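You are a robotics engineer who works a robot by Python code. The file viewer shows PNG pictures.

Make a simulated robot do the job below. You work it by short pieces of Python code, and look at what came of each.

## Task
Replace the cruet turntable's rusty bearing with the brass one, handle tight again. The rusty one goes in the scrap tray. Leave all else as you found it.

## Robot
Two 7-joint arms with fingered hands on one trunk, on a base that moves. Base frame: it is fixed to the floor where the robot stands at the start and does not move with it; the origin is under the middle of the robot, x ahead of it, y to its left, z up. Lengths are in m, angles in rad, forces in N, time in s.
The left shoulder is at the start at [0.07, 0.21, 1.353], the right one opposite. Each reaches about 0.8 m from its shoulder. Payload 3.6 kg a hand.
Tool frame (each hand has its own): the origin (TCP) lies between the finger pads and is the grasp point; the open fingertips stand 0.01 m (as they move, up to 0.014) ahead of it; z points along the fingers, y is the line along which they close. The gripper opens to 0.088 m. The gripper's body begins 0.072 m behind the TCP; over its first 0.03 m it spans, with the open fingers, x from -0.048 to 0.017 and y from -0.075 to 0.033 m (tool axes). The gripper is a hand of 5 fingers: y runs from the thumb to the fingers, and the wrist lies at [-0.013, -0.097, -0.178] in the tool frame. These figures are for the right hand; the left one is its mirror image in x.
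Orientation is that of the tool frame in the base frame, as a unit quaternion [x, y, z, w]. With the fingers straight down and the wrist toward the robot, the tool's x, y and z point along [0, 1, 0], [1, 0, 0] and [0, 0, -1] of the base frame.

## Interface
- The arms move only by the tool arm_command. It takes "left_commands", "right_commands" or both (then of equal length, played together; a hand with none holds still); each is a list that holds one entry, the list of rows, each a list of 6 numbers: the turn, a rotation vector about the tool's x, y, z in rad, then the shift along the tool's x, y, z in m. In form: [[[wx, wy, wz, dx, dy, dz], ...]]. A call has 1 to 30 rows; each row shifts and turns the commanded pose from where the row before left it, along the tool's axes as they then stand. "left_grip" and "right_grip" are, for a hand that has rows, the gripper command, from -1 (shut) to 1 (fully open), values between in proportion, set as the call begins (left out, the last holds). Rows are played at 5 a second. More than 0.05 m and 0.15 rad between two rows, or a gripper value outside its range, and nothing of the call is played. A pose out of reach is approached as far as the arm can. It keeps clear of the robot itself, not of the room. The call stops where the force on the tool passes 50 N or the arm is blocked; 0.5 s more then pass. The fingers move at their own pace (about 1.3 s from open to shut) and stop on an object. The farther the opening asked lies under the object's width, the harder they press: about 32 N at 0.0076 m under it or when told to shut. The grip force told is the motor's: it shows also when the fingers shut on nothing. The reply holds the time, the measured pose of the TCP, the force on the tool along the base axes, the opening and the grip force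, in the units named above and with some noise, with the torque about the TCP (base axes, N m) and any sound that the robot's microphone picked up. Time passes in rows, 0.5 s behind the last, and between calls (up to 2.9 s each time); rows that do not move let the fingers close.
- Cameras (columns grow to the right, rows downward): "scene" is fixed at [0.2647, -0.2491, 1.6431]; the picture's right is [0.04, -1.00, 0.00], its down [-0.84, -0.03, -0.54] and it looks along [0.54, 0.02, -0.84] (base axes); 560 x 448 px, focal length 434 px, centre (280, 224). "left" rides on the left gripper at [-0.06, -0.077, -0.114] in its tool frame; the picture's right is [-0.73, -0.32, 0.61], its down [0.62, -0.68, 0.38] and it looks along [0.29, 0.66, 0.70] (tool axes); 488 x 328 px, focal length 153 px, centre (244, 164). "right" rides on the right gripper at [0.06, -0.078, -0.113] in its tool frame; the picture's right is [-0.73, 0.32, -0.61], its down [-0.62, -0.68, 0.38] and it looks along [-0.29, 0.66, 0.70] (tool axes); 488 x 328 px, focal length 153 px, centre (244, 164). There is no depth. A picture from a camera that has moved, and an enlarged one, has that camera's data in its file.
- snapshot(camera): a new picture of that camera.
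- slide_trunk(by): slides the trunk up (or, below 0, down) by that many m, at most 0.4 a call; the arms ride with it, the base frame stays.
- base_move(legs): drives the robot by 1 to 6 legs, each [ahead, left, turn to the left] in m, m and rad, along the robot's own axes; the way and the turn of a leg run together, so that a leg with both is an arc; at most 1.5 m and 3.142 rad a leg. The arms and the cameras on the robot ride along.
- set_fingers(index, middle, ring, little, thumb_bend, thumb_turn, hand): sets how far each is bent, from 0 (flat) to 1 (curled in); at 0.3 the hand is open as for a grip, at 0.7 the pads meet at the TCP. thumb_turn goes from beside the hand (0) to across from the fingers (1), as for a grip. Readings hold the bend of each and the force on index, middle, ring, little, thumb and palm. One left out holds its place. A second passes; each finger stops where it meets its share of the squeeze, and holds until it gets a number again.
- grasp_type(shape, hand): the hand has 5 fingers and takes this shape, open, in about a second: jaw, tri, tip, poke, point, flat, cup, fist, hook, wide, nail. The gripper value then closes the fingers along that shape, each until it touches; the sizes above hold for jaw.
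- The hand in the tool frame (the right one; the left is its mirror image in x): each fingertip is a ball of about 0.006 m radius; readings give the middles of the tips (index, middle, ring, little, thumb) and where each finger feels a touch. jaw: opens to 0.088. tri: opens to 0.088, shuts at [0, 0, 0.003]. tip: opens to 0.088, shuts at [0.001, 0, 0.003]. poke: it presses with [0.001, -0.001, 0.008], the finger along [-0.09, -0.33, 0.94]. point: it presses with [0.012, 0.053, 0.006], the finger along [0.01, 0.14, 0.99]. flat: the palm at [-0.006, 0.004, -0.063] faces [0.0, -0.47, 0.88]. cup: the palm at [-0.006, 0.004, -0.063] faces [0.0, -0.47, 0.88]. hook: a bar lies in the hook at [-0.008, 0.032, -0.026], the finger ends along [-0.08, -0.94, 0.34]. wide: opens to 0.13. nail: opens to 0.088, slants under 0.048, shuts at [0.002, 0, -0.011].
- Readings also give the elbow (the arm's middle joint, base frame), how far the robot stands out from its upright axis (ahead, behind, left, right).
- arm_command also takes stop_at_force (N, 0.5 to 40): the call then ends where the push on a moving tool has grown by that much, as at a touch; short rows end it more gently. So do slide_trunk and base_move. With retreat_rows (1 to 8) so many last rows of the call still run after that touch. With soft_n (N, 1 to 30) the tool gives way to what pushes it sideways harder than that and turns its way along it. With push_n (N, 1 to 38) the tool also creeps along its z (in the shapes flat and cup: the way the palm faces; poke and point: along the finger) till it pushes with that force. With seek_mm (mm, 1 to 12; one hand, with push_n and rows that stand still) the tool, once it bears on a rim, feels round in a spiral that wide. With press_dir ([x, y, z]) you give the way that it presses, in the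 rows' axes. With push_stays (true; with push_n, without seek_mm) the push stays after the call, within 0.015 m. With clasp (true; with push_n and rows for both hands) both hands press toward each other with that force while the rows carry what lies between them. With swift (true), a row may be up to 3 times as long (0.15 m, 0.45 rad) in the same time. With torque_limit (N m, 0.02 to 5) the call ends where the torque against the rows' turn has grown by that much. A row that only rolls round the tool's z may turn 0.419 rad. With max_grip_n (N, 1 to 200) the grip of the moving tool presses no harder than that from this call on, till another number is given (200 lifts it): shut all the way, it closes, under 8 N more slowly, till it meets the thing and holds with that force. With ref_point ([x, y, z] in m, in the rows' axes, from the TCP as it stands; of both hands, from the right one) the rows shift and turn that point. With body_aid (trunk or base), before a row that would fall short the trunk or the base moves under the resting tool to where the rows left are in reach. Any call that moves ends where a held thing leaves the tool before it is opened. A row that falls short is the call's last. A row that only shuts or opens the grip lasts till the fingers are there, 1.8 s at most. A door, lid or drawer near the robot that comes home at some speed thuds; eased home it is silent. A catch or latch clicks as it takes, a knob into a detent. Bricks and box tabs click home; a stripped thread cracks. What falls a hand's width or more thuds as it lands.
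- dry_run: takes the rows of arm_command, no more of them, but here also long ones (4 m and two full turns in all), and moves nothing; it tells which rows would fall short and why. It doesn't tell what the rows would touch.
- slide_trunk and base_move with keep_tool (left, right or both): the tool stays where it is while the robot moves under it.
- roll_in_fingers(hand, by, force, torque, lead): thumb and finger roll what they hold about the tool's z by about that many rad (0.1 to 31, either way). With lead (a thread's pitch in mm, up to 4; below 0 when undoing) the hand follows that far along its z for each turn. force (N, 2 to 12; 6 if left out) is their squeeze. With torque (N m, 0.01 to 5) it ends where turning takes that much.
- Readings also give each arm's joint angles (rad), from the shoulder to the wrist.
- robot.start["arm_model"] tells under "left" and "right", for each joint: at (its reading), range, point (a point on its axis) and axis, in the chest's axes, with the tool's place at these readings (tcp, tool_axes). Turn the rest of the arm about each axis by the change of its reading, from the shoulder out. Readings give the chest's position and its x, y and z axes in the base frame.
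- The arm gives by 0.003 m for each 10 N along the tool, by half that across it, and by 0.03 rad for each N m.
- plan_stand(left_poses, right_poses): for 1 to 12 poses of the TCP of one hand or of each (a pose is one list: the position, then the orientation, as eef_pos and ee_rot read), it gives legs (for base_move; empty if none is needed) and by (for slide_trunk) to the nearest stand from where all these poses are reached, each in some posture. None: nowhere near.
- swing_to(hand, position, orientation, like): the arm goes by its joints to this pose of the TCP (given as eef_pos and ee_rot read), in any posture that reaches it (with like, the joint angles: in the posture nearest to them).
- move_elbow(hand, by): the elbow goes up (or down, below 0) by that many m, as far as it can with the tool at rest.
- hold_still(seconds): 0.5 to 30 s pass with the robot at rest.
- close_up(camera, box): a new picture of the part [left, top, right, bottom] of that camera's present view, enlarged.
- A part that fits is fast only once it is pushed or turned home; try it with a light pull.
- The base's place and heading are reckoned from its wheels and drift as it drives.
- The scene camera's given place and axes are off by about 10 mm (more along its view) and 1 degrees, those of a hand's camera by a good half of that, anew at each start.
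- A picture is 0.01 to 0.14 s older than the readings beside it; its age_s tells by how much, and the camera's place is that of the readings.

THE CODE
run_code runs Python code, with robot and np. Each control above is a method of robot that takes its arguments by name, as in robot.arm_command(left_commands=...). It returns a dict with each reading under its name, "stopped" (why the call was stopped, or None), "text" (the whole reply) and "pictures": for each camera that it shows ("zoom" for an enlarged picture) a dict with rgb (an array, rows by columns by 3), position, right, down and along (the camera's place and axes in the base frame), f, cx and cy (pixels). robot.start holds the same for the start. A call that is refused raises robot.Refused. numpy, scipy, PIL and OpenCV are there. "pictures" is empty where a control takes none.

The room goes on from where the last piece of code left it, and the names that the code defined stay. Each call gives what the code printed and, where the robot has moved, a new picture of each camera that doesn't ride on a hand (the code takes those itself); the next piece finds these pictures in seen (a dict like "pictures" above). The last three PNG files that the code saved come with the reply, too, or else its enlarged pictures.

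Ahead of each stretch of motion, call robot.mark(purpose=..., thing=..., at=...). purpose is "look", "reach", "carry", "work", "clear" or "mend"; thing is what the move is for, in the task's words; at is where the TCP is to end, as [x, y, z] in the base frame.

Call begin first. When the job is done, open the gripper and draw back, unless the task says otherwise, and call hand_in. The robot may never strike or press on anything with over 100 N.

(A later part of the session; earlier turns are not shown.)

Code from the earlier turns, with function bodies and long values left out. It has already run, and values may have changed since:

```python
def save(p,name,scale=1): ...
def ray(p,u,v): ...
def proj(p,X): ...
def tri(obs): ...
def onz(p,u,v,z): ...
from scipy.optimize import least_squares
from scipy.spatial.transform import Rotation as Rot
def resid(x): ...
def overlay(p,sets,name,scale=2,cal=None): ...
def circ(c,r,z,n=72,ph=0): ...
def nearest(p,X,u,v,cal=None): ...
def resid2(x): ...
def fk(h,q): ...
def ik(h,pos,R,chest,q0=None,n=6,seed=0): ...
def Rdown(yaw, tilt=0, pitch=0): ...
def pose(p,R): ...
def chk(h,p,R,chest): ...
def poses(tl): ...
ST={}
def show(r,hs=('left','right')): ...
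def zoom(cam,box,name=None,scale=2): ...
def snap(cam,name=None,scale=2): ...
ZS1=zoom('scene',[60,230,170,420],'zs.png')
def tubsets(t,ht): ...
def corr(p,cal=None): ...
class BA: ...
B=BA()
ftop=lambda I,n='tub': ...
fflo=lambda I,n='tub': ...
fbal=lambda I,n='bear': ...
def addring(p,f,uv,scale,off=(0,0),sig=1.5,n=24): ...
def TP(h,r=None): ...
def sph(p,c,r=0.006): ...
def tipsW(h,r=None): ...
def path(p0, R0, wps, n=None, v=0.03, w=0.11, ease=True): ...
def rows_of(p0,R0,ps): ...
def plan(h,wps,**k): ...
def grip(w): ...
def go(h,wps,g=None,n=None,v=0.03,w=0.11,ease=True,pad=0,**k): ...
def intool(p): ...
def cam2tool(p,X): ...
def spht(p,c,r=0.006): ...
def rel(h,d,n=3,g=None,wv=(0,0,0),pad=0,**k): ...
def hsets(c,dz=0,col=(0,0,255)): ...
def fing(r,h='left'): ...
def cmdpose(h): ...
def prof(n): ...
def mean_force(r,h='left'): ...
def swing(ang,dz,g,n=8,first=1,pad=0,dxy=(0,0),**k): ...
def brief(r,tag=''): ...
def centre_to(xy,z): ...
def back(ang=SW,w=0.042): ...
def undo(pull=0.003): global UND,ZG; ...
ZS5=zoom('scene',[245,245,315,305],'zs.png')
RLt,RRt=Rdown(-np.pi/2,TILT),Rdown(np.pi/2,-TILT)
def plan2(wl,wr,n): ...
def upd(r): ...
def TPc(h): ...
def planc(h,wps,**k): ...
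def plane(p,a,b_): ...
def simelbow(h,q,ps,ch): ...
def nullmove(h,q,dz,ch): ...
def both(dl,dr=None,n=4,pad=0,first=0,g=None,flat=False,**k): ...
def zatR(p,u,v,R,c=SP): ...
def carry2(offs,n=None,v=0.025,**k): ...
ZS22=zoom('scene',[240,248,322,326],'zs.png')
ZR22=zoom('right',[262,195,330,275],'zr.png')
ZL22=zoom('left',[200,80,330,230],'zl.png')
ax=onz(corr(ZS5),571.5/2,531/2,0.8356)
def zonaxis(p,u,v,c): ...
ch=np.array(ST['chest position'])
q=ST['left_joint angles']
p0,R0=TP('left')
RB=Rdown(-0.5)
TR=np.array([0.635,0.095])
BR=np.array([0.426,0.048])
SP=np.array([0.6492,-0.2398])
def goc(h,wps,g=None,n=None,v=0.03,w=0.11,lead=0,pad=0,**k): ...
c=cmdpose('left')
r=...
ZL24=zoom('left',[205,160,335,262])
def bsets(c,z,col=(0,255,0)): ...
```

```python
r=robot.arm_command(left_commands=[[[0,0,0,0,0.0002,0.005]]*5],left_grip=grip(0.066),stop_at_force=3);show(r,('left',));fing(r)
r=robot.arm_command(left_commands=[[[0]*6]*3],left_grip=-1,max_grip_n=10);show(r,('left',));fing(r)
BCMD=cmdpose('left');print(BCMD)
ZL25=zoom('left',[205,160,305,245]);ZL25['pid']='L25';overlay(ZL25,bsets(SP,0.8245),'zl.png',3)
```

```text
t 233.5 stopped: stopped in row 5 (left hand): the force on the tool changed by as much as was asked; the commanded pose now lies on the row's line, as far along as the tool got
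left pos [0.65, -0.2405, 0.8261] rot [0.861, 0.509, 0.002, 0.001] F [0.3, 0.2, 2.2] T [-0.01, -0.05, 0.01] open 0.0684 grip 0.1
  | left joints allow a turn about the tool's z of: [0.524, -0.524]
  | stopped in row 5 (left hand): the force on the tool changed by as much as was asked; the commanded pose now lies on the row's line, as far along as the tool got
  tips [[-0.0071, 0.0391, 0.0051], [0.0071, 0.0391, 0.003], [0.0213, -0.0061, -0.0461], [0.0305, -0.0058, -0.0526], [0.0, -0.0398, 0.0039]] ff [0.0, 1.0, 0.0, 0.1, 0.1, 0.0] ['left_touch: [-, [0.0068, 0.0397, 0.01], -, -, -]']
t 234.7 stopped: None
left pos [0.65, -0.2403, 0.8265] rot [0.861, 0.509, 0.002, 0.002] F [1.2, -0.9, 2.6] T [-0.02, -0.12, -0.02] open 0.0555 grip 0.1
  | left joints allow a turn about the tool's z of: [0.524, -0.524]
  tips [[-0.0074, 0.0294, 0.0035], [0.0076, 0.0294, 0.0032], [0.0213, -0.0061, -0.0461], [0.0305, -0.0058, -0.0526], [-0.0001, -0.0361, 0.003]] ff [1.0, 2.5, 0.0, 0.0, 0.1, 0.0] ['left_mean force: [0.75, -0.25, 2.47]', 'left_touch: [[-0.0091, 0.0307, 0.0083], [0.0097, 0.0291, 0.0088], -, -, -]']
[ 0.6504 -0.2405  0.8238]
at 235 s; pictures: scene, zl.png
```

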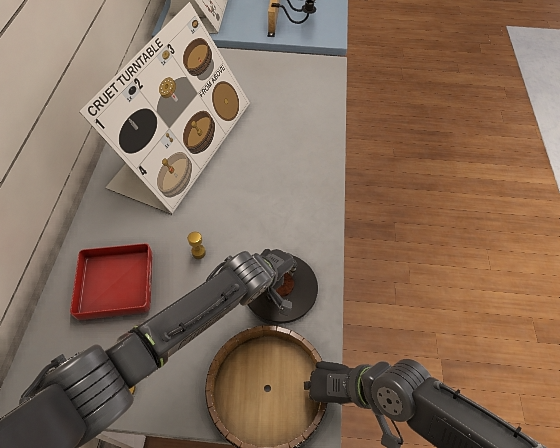

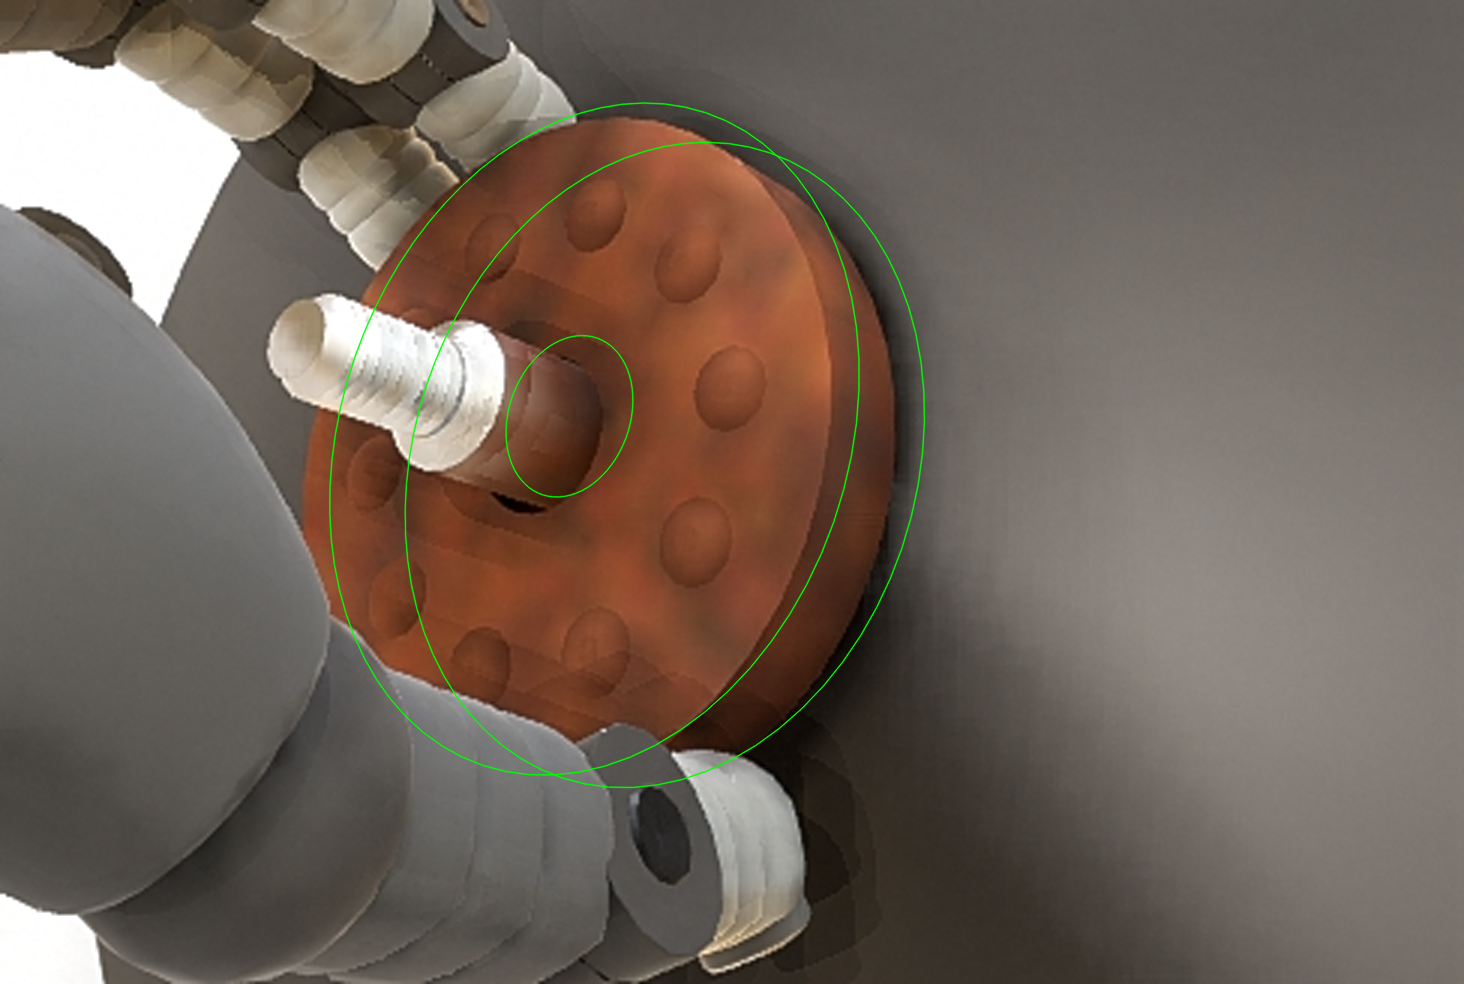

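```python
r=robot.arm_command(left_commands=[[[0,0,0,0,-0.0005,-0.0014]]+[[0]*6]*4],left_grip=-1,max_grip_n=10);show(r,('left',));fing(r)
BCMD=cmdpose('left');print(BCMD)
ZL25=zoom('left',[205,160,305,245]);ZL25['pid']='L25';overlay(ZL25,bsets(SP,0.8255),'zl.png',3)
```

```text
t 236.0 stopped: None
left pos [0.6499, -0.2415, 0.8251] rot [0.861, 0.509, 0.001, 0.001] F [1.4, -0.6, 0.4] T [-0.01, -0.03, 0.01] open 0.0493 grip 10.2
  | left joints allow a turn about the tool's z of: [0.524, -0.524]
  tips [[-0.0068, 0.0286, 0.003], [0.0075, 0.0271, 0.0036], [0.0212, -0.0056, -0.0522], [0.031, -0.0063, -0.0572], [0.0001, -0.0333, 0.0031]] ff [5.4, 5.7, 0.0, 0.0, 8.2, 0.0] ['left_mean force: [1.55, -0.74, 0.12]', 'left_touch: [[-0.0073, 0.0259, 0.0047], [0.0071, 0.0246, 0.0027], -, -, [-0.0003, -0.0285, 0.0027]]']
[ 0.6499 -0.2403  0.8252]
at 236 s; pictures: scene, zl.png
```

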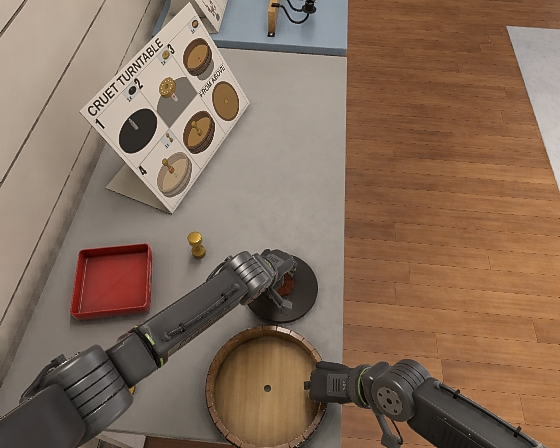

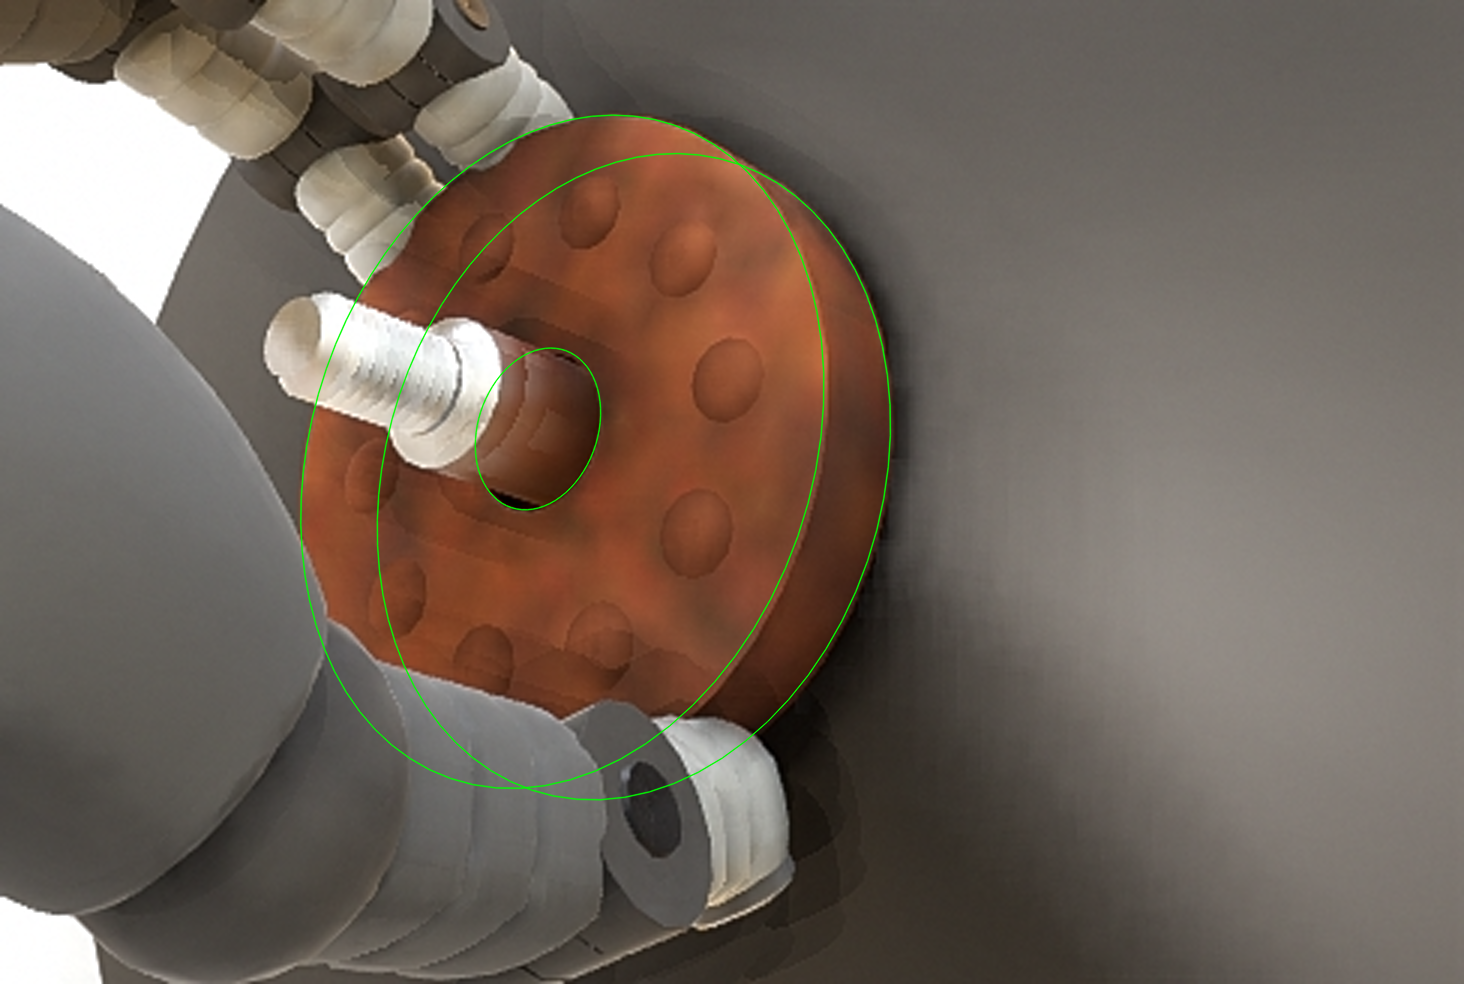

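```python
TR=np.array([0.632,0.112])
robot.mark(purpose='carry',thing='rusty bearing',at=[*map(float,TR),0.812])
r=robot.arm_command(left_commands=[[[0,0,0,0,0,-0.005]]*9],stop_at_force=6);show(r,('left',));fing(r);BUP=cmdpose('left');print(BUP)
ZL26=zoom('left',[205,160,305,245]);ZL26['pid']='L26';overlay(ZL26,[(circ(SP,0.003,0.8525),(255,0,0),'loop')],'zl.png',3)
```

```text
t 238.4 stopped: None
left pos [0.6488, -0.2411, 0.8699] rot [0.861, 0.509, 0.001, 0.0] F [0.1, -0.6, -2.2] T [0.04, 0.0, 0.0] open 0.0486 grip 9.8
  | left joints allow a turn about the tool's z of: [1.047, -0.698]
  tips [[-0.0073, 0.0278, 0.0027], [0.0074, 0.0276, 0.0024], [0.0214, -0.0039, -0.0547], [0.0311, -0.005, -0.0589], [0.001, -0.0332, 0.0025]] ff [4.4, 5.2, 0.0, 0.0, 9.0, 0.0] ['left_touch: [[-0.0057, 0.0242, 0.0034], [0.006, 0.0247, 0.0035], -, -, [0.0003, -0.0299, 0.0036]]']
[ 0.6493 -0.2403  0.8698]
at 238 s; pictures: scene, zl.png
```

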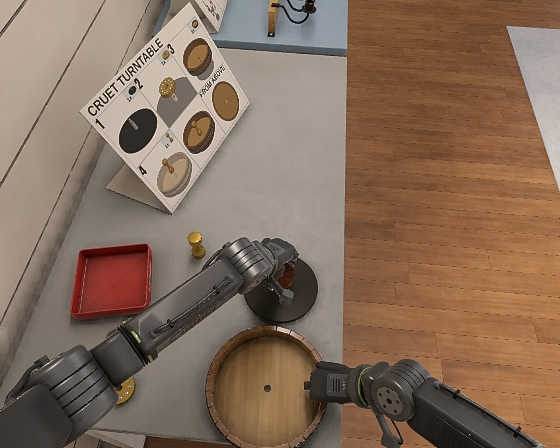

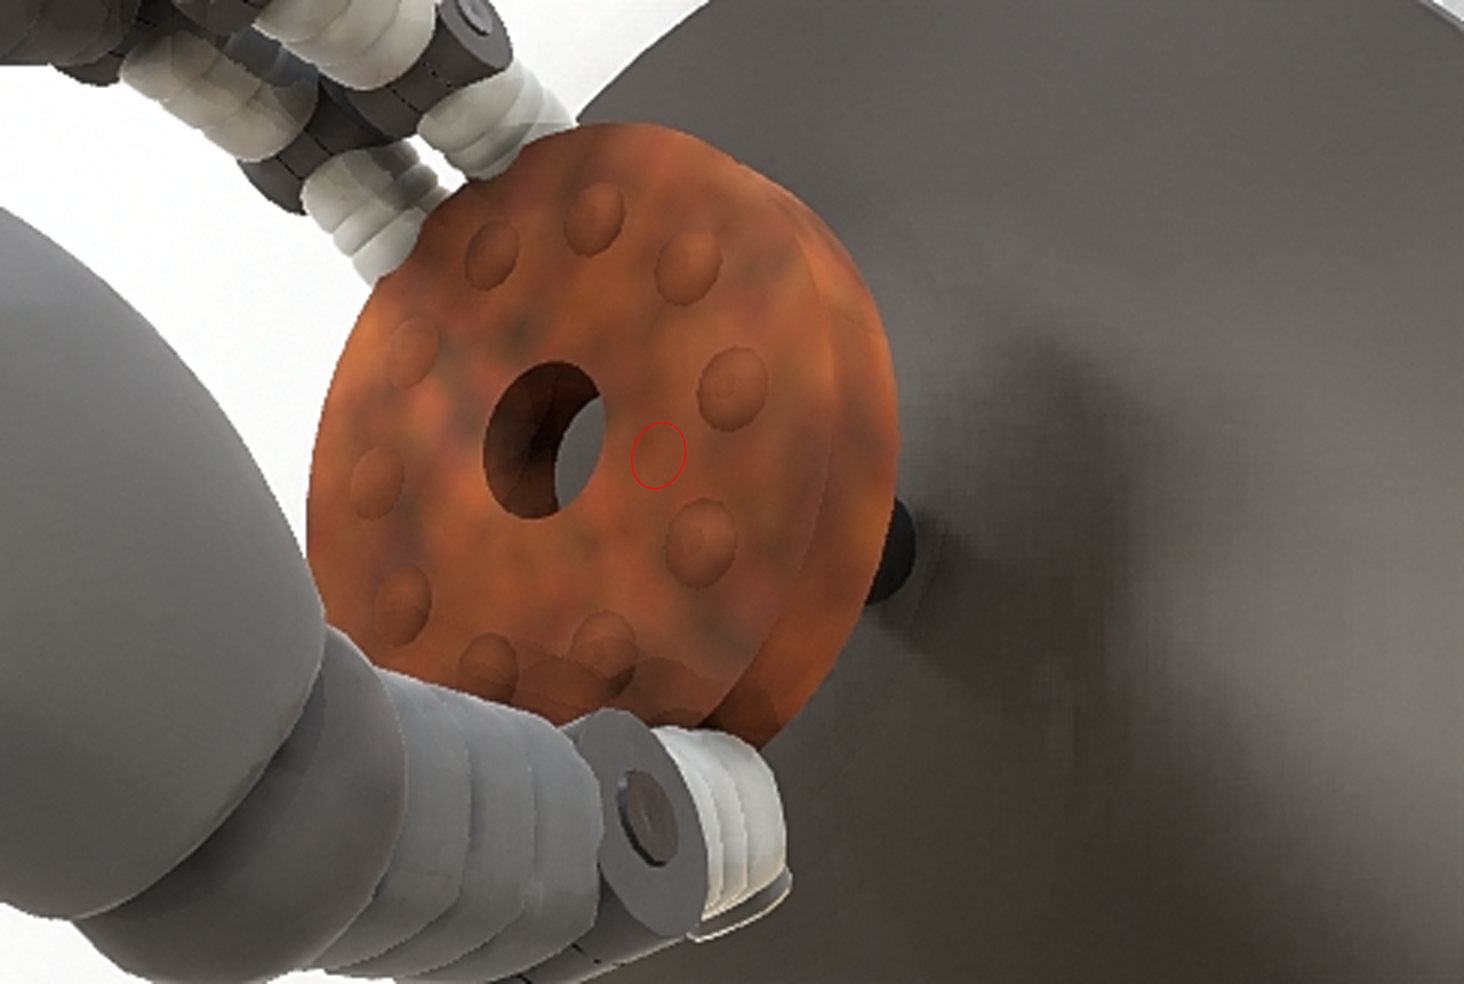

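```python
TR=np.array([0.640,0.114]);RT=Rdown(0.1)
r=goc('left',[([0.647,-0.232,0.886],RB),([0.625,-0.07,0.897],Rdown(-0.2)),([0.636,0.085,0.878],Rdown(0.07)),([*TR,0.845],RT),([*TR,0.822],RT)],v=0.028);fing(r)
L27=snap('left','l.png')
r=robot.arm_command(left_commands=[[[0,0,0,0,0,0.0025]]*8],stop_at_force=2.8);show(r,('left',));fing(r);print(cmdpose('left'))
L28=snap('left','l2.png')
```

```text
t 242.7 stopped: None
left pos [0.6409, 0.1149, 0.8226] rot [0.669, 0.743, 0.001, 0.001] F [0.2, 0.0, -2.0] T [-0.02, 0.01, -0.02] open 0.0486 grip 10.1
  | left joints allow a turn about the tool's z of: [0.524, -1.745]
  cmd [0.6395 0.1141 0.8213] elbow [0.2711, 0.1706, 1.1026] rot err [ 0.0001 -0.0028  0.0047]
  tips [[-0.0073, 0.0278, 0.0027], [0.0073, 0.0261, 0.0033], [0.0213, -0.0026, -0.0557], [0.0311, -0.005, -0.0589], [-0.0006, -0.0348, 0.0021]] ff [4.4, 5.2, 0.0, 0.0, 8.8, 0.0] ['left_touch: [[-0.0075, 0.0242, 0.0033], [0.006, 0.0236, 0.0028], -, -, [-0.0012, -0.0305, 0.0036]]']
t 244.4 stopped: stopped in row 6 (left hand): the force on the tool changed by as much as was asked; the commanded pose now lies on the row's line, as far along as the tool got
left pos [0.6398, 0.1137, 0.8141] rot [0.669, 0.743, 0.001, 0.002] F [0.7, 0.6, -0.1] T [0.01, -0.06, -0.02] open 0.0486 grip 10.0
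  | left joints allow a turn about the tool's z of: [0.349, -1.571]
  | stopped in row 6 (left hand): the force on the tool changed by as much as was asked; the commanded pose now lies on the row's line, as far along as the tool got
  tips [[-0.0073, 0.0278, 0.0027], [0.0073, 0.0261, 0.0033], [0.0213, -0.0026, -0.0557], [0.0311, -0.005, -0.0589], [-0.0013, -0.0337, 0.0025]] ff [4.4, 5.2, 0.1, 0.1, 8.6, 0.1] ['left_touch: [[-0.0073, 0.0234, 0.0034], [0.0057, 0.0235, 0.003], -, -, [-0.0023, -0.0291, 0.0036]]']
[0.6395 0.1139 0.8138]
at 244 s; pictures: scene, l.png, l2.png
```

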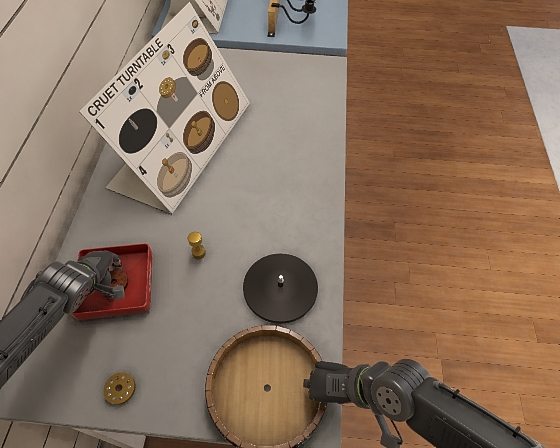

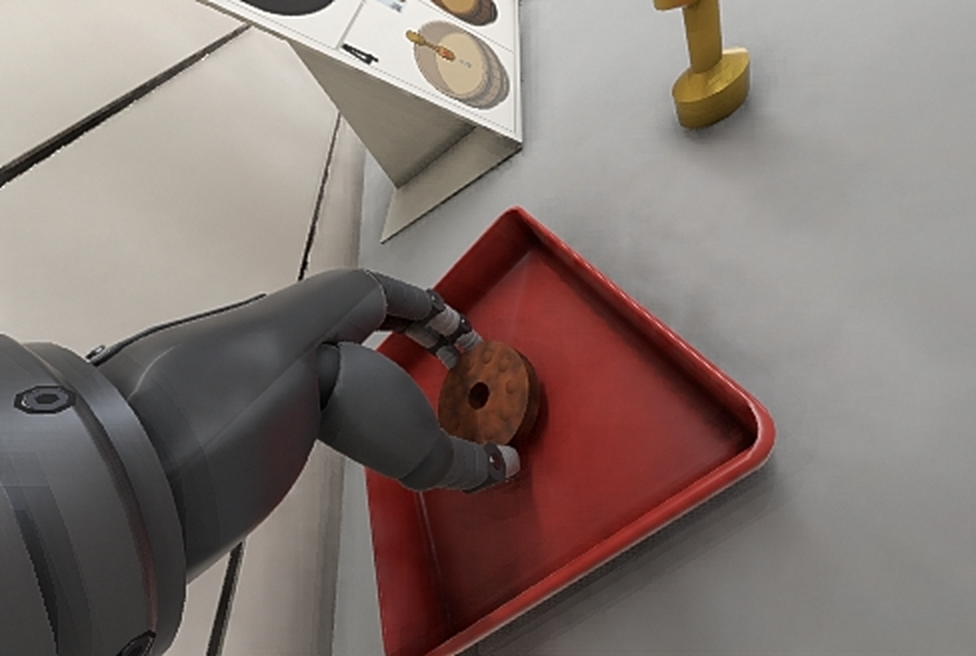

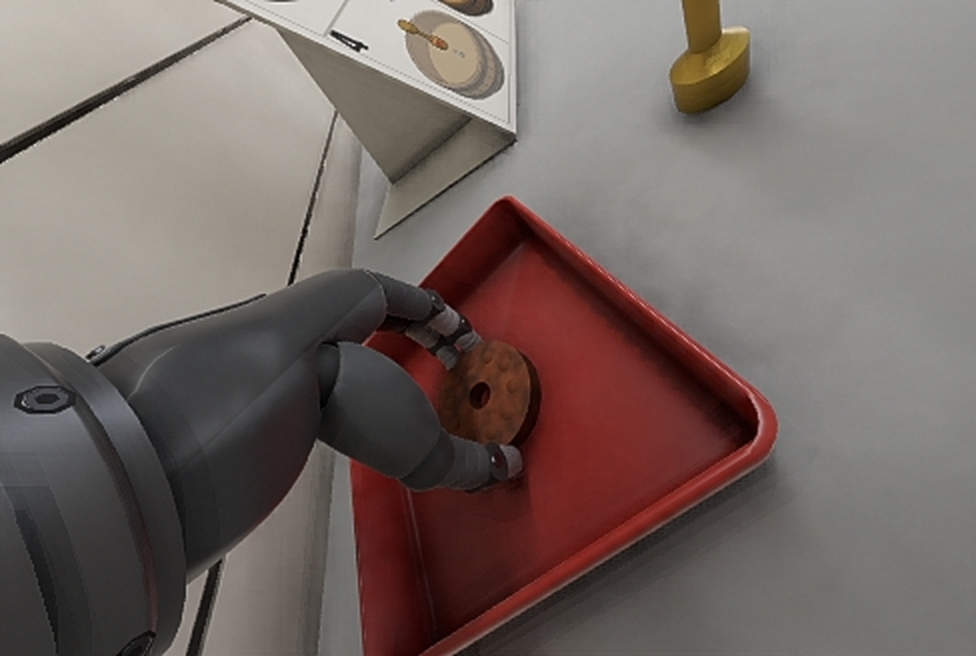

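```python
ZS29=zoom('scene',[85,355,155,420],'zb.png')
BRs=onz(corr(ZS1),561/2,744/2,0.8085);print(BRs,B.v['bear'])
BR=BRs[:2];ch=np.array(ST['chest position']);p0,R0=TP('left')
for yb in (0.1,0.3,0.5):
    e,qq=simelbow('left',ST['left_joint angles'],path(p0,R0,[([*TR,0.85],RT),([*BR,0.85],Rdown(yb)),([*BR,0.807],Rdown(yb))],n=8),ch);print(yb,e[e[:,1].argmax()],qq)
RBR=Rdown(0.3)
robot.mark(purpose='clear',thing='rusty bearing',at=[*map(float,TR),0.85])
r=robot.arm_command(left_commands=[[[0]*6]],left_grip=grip(0.072));show(r,('left',))
robot.mark(purpose='reach',thing='brass bearing',at=[*map(float,BR),0.808])
r=goc('left',[([0.637,0.113,0.845],RT),([0.57,0.092,0.868],Rdown(0.17)),([0.45,0.055,0.858],Rdown(0.29)),([*BR,0.835],RBR)],v=0.028);fing(r)
ZL30=zoom('left',[205,160,335,262]);ZL30['pid']='L30';overlay(ZL30,bsets(BR,0.8085),'zl.png',3)
print(cam2tool(ZL30,[[*BR,0.8085]]))
```

```text
[0.4258 0.0507 0.8085] [ 0.4254  0.0506  0.8096  0.019  -0.183 ]
0.1 [0.1302 0.2133 1.1129] [-0.3667  0.6576 -0.4732  1.8816 -0.1942 -0.802   1.0044]
0.3 [0.1752 0.1982 1.0987] [-0.3695  0.577  -0.4572  1.8848 -0.2963 -0.9354  1.1545]
0.5 [0.174  0.1872 1.0911] [-0.358   0.4993 -0.4486  1.8766 -0.3754 -1.0701  1.2892]
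t 246.5 stopped: None
left pos [0.6389, 0.1123, 0.8142] rot [0.669, 0.743, 0.001, 0.001] F [0.3, 0.3, -0.8] T [0.0, 0.0, -0.02] open 0.0735 grip 0.2
  | left joints allow a turn about the tool's z of: [0.349, -1.571]
t 249.4 stopped: None
left pos [0.4249, 0.0517, 0.8365] rot [0.593, 0.805, -0.002, -0.001] F [0.0, 0.8, 0.3] T [0.02, 0.0, 0.01] open 0.0735 grip 0.0
  | left joints allow a turn about the tool's z of: [1.222, -0.873]
  cmd [0.426  0.0511 0.8353] elbow [0.0941, 0.1843, 1.1021] rot err [-0.002  0.004  0.001]
  tips [[-0.0079, 0.0421, 0.0031], [0.0074, 0.0424, 0.0034], [0.0214, -0.0058, -0.0464], [0.0292, -0.0074, -0.0521], [-0.0002, -0.0424, 0.0032]] ff [0.0, 0.0, 0.0, 0.0, 0.0, 0.0] []
[[-0.0011 -0.0002  0.0281]]
at 249 s; pictures: scene, zb.png, zl.png
```

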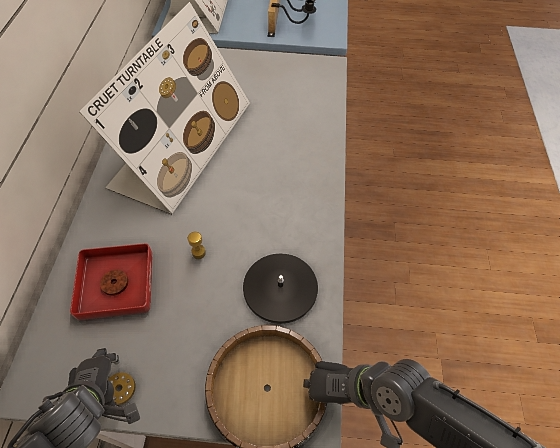

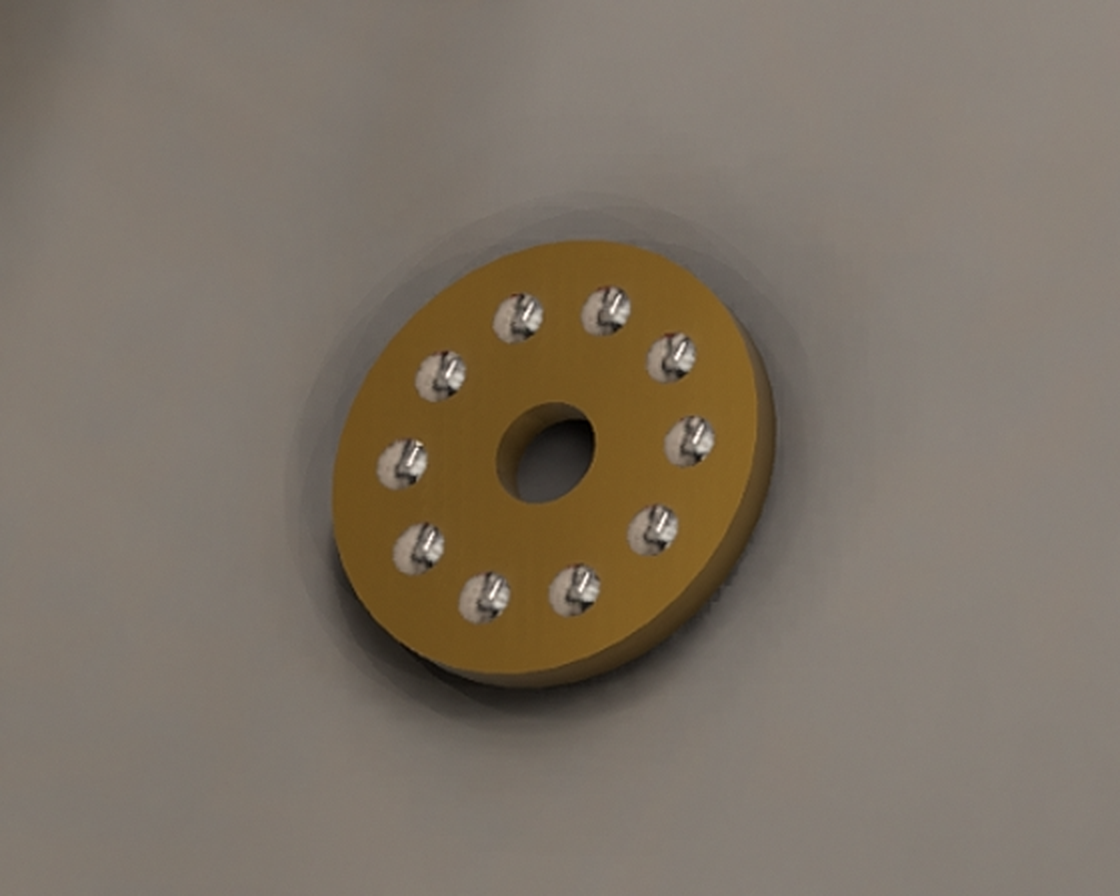

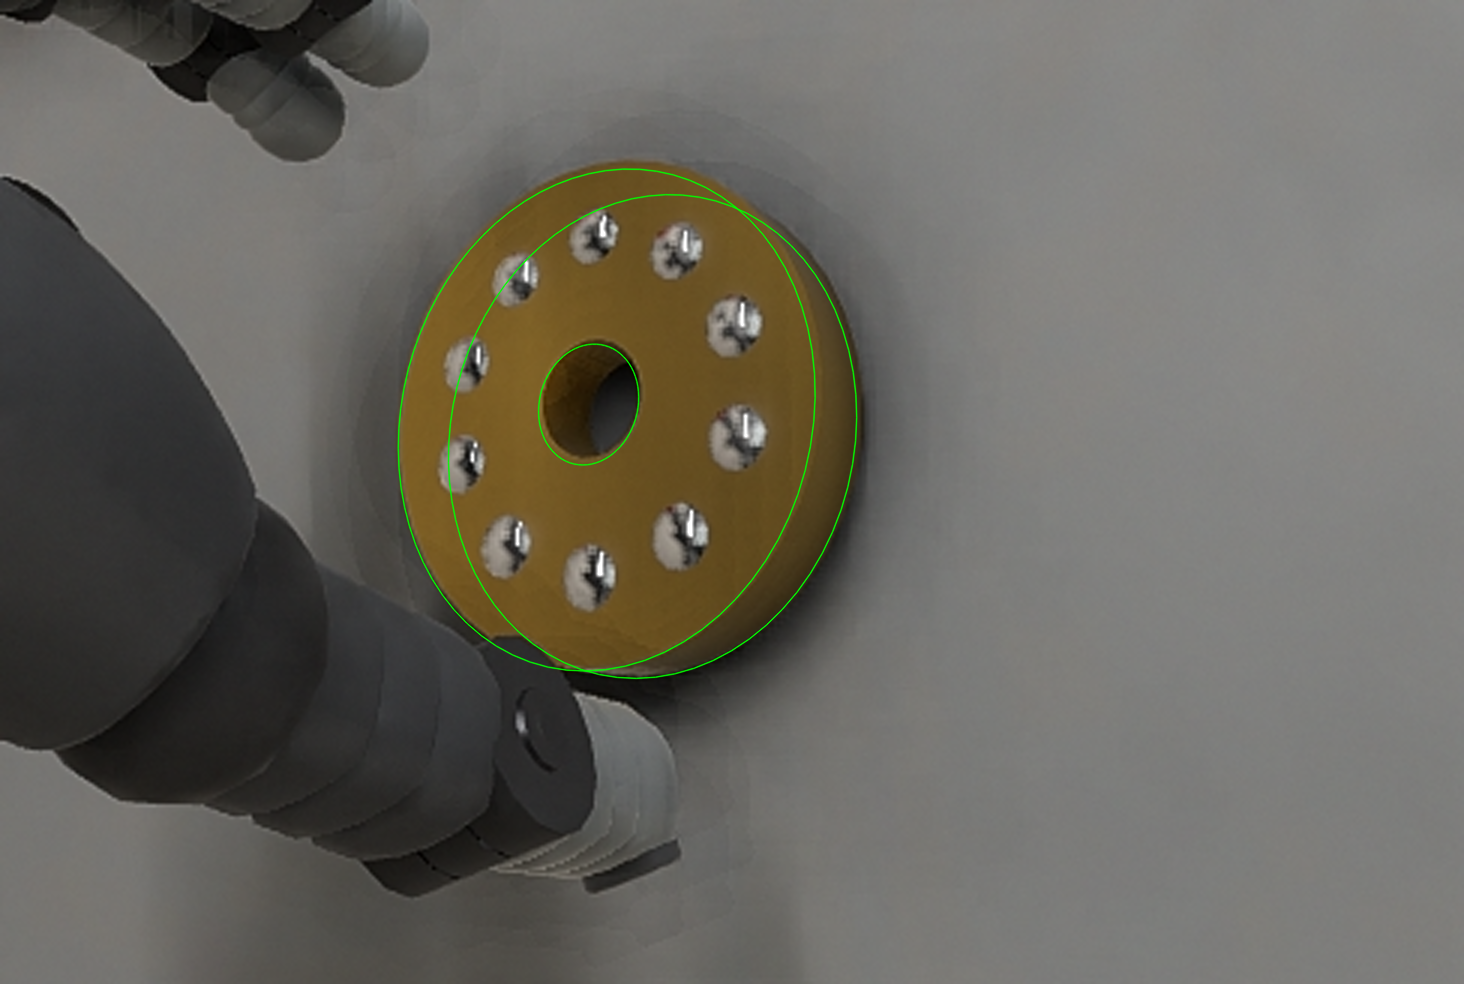

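```python
def fitbear(p,uv,scale=3,free_tilt=False):
    q=corr(intool(p));uv=np.array(uv,float)/scale
    def model(x,I=None):
        a=x[3]+np.arange(10)*np.pi/5;P=0.019*np.stack([np.cos(a),np.sin(a),0*a],1)
        if free_tilt:P=Rot.from_rotvec([x[4],x[5],0]).apply(P)
        return x[:3]+P
    best=None
    for z0 in (0.0,0.027):
      for ph in (0,0.2,0.4):
        x0=np.array([0,0,z0,ph,0,0.])
        f=lambda x:np.r_[(lambda U:(U[np.argmin(np.linalg.norm(U[None]-uv[:,None],axis=2),1)]-uv).ravel())(proj(q,model(x))),x[4:]*1e-3]
        s=least_squares(f,x0,x_scale=[.001,.001,.001,.05,.05,.05])
        if best is None or s.cost<best.cost:best=s
    return best.x,np.sqrt(2*best.cost/len(uv))
u25=[(588,212),(683,258),(727,380),(696,533),(600,640),(398,598),(372,476),(487,247)]
u26=[(595,218),(688,266),(732,389),(701,543),(603,652),(403,606),(378,483),(413,352),(492,255)]
u30=[(594,237),(677,250),(734,326),(738,437),(681,536),(590,577),(506,546),(462,464),(466,364),(516,279)]
for p,u in((ZL25,u25),(ZL26,u26),(ZL30,u30)): print(fitbear(p,u),fitbear(p,u,free_tilt=True))
```

```text
(array([ 0.    , -0.0011, -0.0001,  0.3917,  0.    ,  0.    ]), np.float64(0.6493264539722681)) (array([ 0.    , -0.001 , -0.0001, -0.2375,  0.0016,  0.0025]), np.float64(0.6430048540797099))
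(array([ 0.    , -0.0018,  0.0003,  0.3968,  0.    ,  0.    ]), np.float64(0.5810318260626349)) (array([-0.0003, -0.0021, -0.0002, -0.2315,  0.0099, -0.0082]), np.float64(0.437153921576231))
(array([-0.0029, -0.0011,  0.0259,  0.1709,  0.    ,  0.    ]), np.float64(0.23794004119327164)) (array([-0.0028, -0.001 ,  0.0262,  0.1702, -0.0047,  0.007 ]), np.float64(0.180409126369759))
at 249 s; pictures: none, as the robot has not moved
```

```python
r=robot.arm_command(left_commands=[[[0,0,0,-0.0012,0.0003,0.006]]*2+[[0,0,0,0,0,0.0045]]*3],left_grip=grip(0.064),stop_at_force=3);show(r,('left',));fing(r);print(cmdpose('left'))
up=-0.0012 if (r['stopped'] or r['left_contact_force'][2]>1.3) else 0
r=robot.arm_command(left_commands=[[[0,0,0,0,0,up]]+[[0]*6]*5],left_grip=-1,max_grip_n=10);show(r,('left',));fing(r);print(cmdpose('left'))
ZL31=zoom('left',[205,160,305,245],'zl.png',3)
```

```text
t 251.1 stopped: None
left pos [0.4272, 0.0479, 0.8097] rot [0.593, 0.805, -0.002, -0.001] F [0.8, -0.5, 1.7] T [0.01, -0.01, 0.03] open 0.0668 grip 0.1
  | left joints allow a turn about the tool's z of: [1.222, -1.047]
  tips [[-0.0068, 0.0378, 0.0042], [0.0066, 0.0379, 0.0031], [0.0214, -0.0058, -0.0464], [0.0292, -0.0074, -0.0521], [-0.0001, -0.0391, 0.0026]] ff [0.1, 1.1, 0.0, 0.1, 0.1, 0.1] ['left_touch: [-, [0.0103, 0.0374, 0.0107], -, -, -]']
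[0.4276 0.049  0.8099]
t 252.9 stopped: None
left pos [0.4273, 0.0498, 0.8102] rot [0.593, 0.805, -0.003, -0.001] F [-0.4, 0.3, 0.2] T [-0.01, 0.01, 0.0] open 0.0492 grip 9.8
  | left joints allow a turn about the tool's z of: [1.222, -1.047]
  tips [[-0.0066, 0.0273, 0.0029], [0.0073, 0.0266, 0.0026], [0.0201, -0.0062, -0.05], [0.0296, -0.0075, -0.0551], [-0.0003, -0.0341, 0.0027]] ff [4.6, 4.6, 0.0, 0.1, 9.2, 0.0] ['left_mean force: [0.07, 0.17, 0.13]', 'left_touch: [[-0.0073, 0.0243, 0.0027], [0.0067, 0.0242, 0.003], -, -, [-0.0013, -0.0301, 0.0031]]']
[0.4277 0.0492 0.8108]
at 253 s; pictures: scene, zl.png
```

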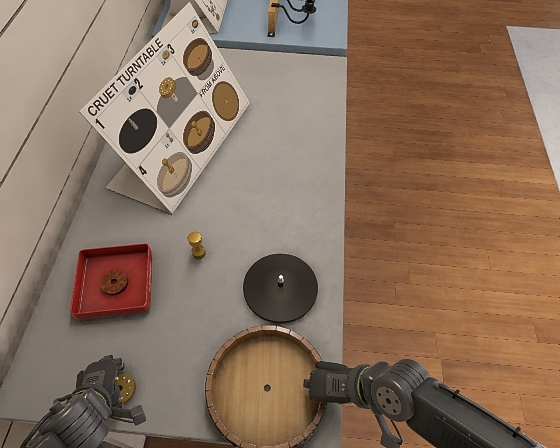

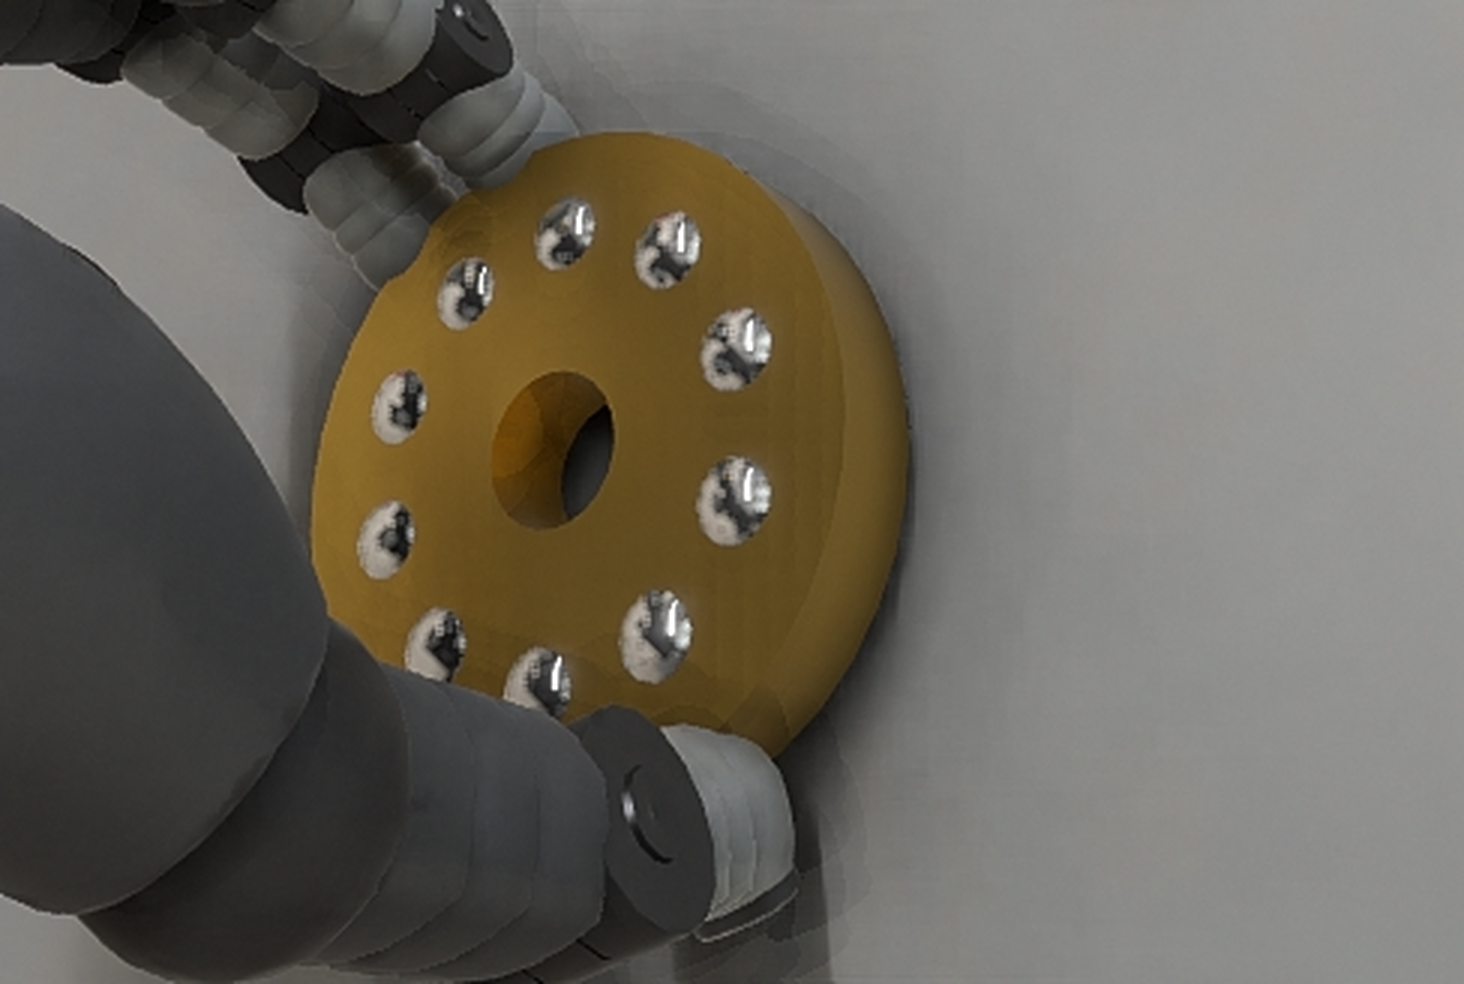

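```python
robot.mark(purpose='carry',thing='brass bearing',at=[*map(float,SP),0.8252])
c=cmdpose('left')
tg=BUP[:2]+ (RB@np.array([0,0.0006,0]))[:2]
r=goc('left',[([c[0]+0.002,c[1]-0.002,0.845],RBR),([0.49,-0.03,0.885],Rdown(0.08)),([0.625,-0.205,0.897],Rdown(-0.43)),([*tg,0.884],RB),([*tg,0.8705],RB)],v=0.026);fing(r)
ZL32=zoom('left',[205,160,305,245],'zl.png',3);ZL32['pid']='L32'
ZL32b=zoom('left',[205,130,365,290],'zl2.png',3);ZL32b['pid']='L32'
```

```text
t 258.6 stopped: None
left pos [0.6496, -0.2416, 0.87] rot [0.86, 0.511, -0.001, 0.0] F [0.1, -0.9, -1.0] T [0.0, 0.0, 0.01] open 0.0492 grip 10.1
  | left joints allow a turn about the tool's z of: [1.047, -0.698]
  cmd [ 0.6489 -0.2415  0.8709] elbow [0.3454, 0.0027, 1.0985] rot err [-0.001   0.0017  0.0015]
  tips [[-0.0066, 0.0273, 0.0029], [0.0073, 0.0266, 0.0026], [0.0214, -0.0049, -0.0541], [0.0308, -0.0068, -0.0578], [-0.0003, -0.0341, 0.0027]] ff [4.6, 4.5, 0.0, 0.0, 9.0, 0.1] ['left_touch: [[-0.0079, 0.0243, 0.0029], [0.0062, 0.0241, 0.0026], -, -, [-0.0014, -0.0303, 0.0029]]']
at 259 s; pictures: scene, zl.png, zl2.png
```

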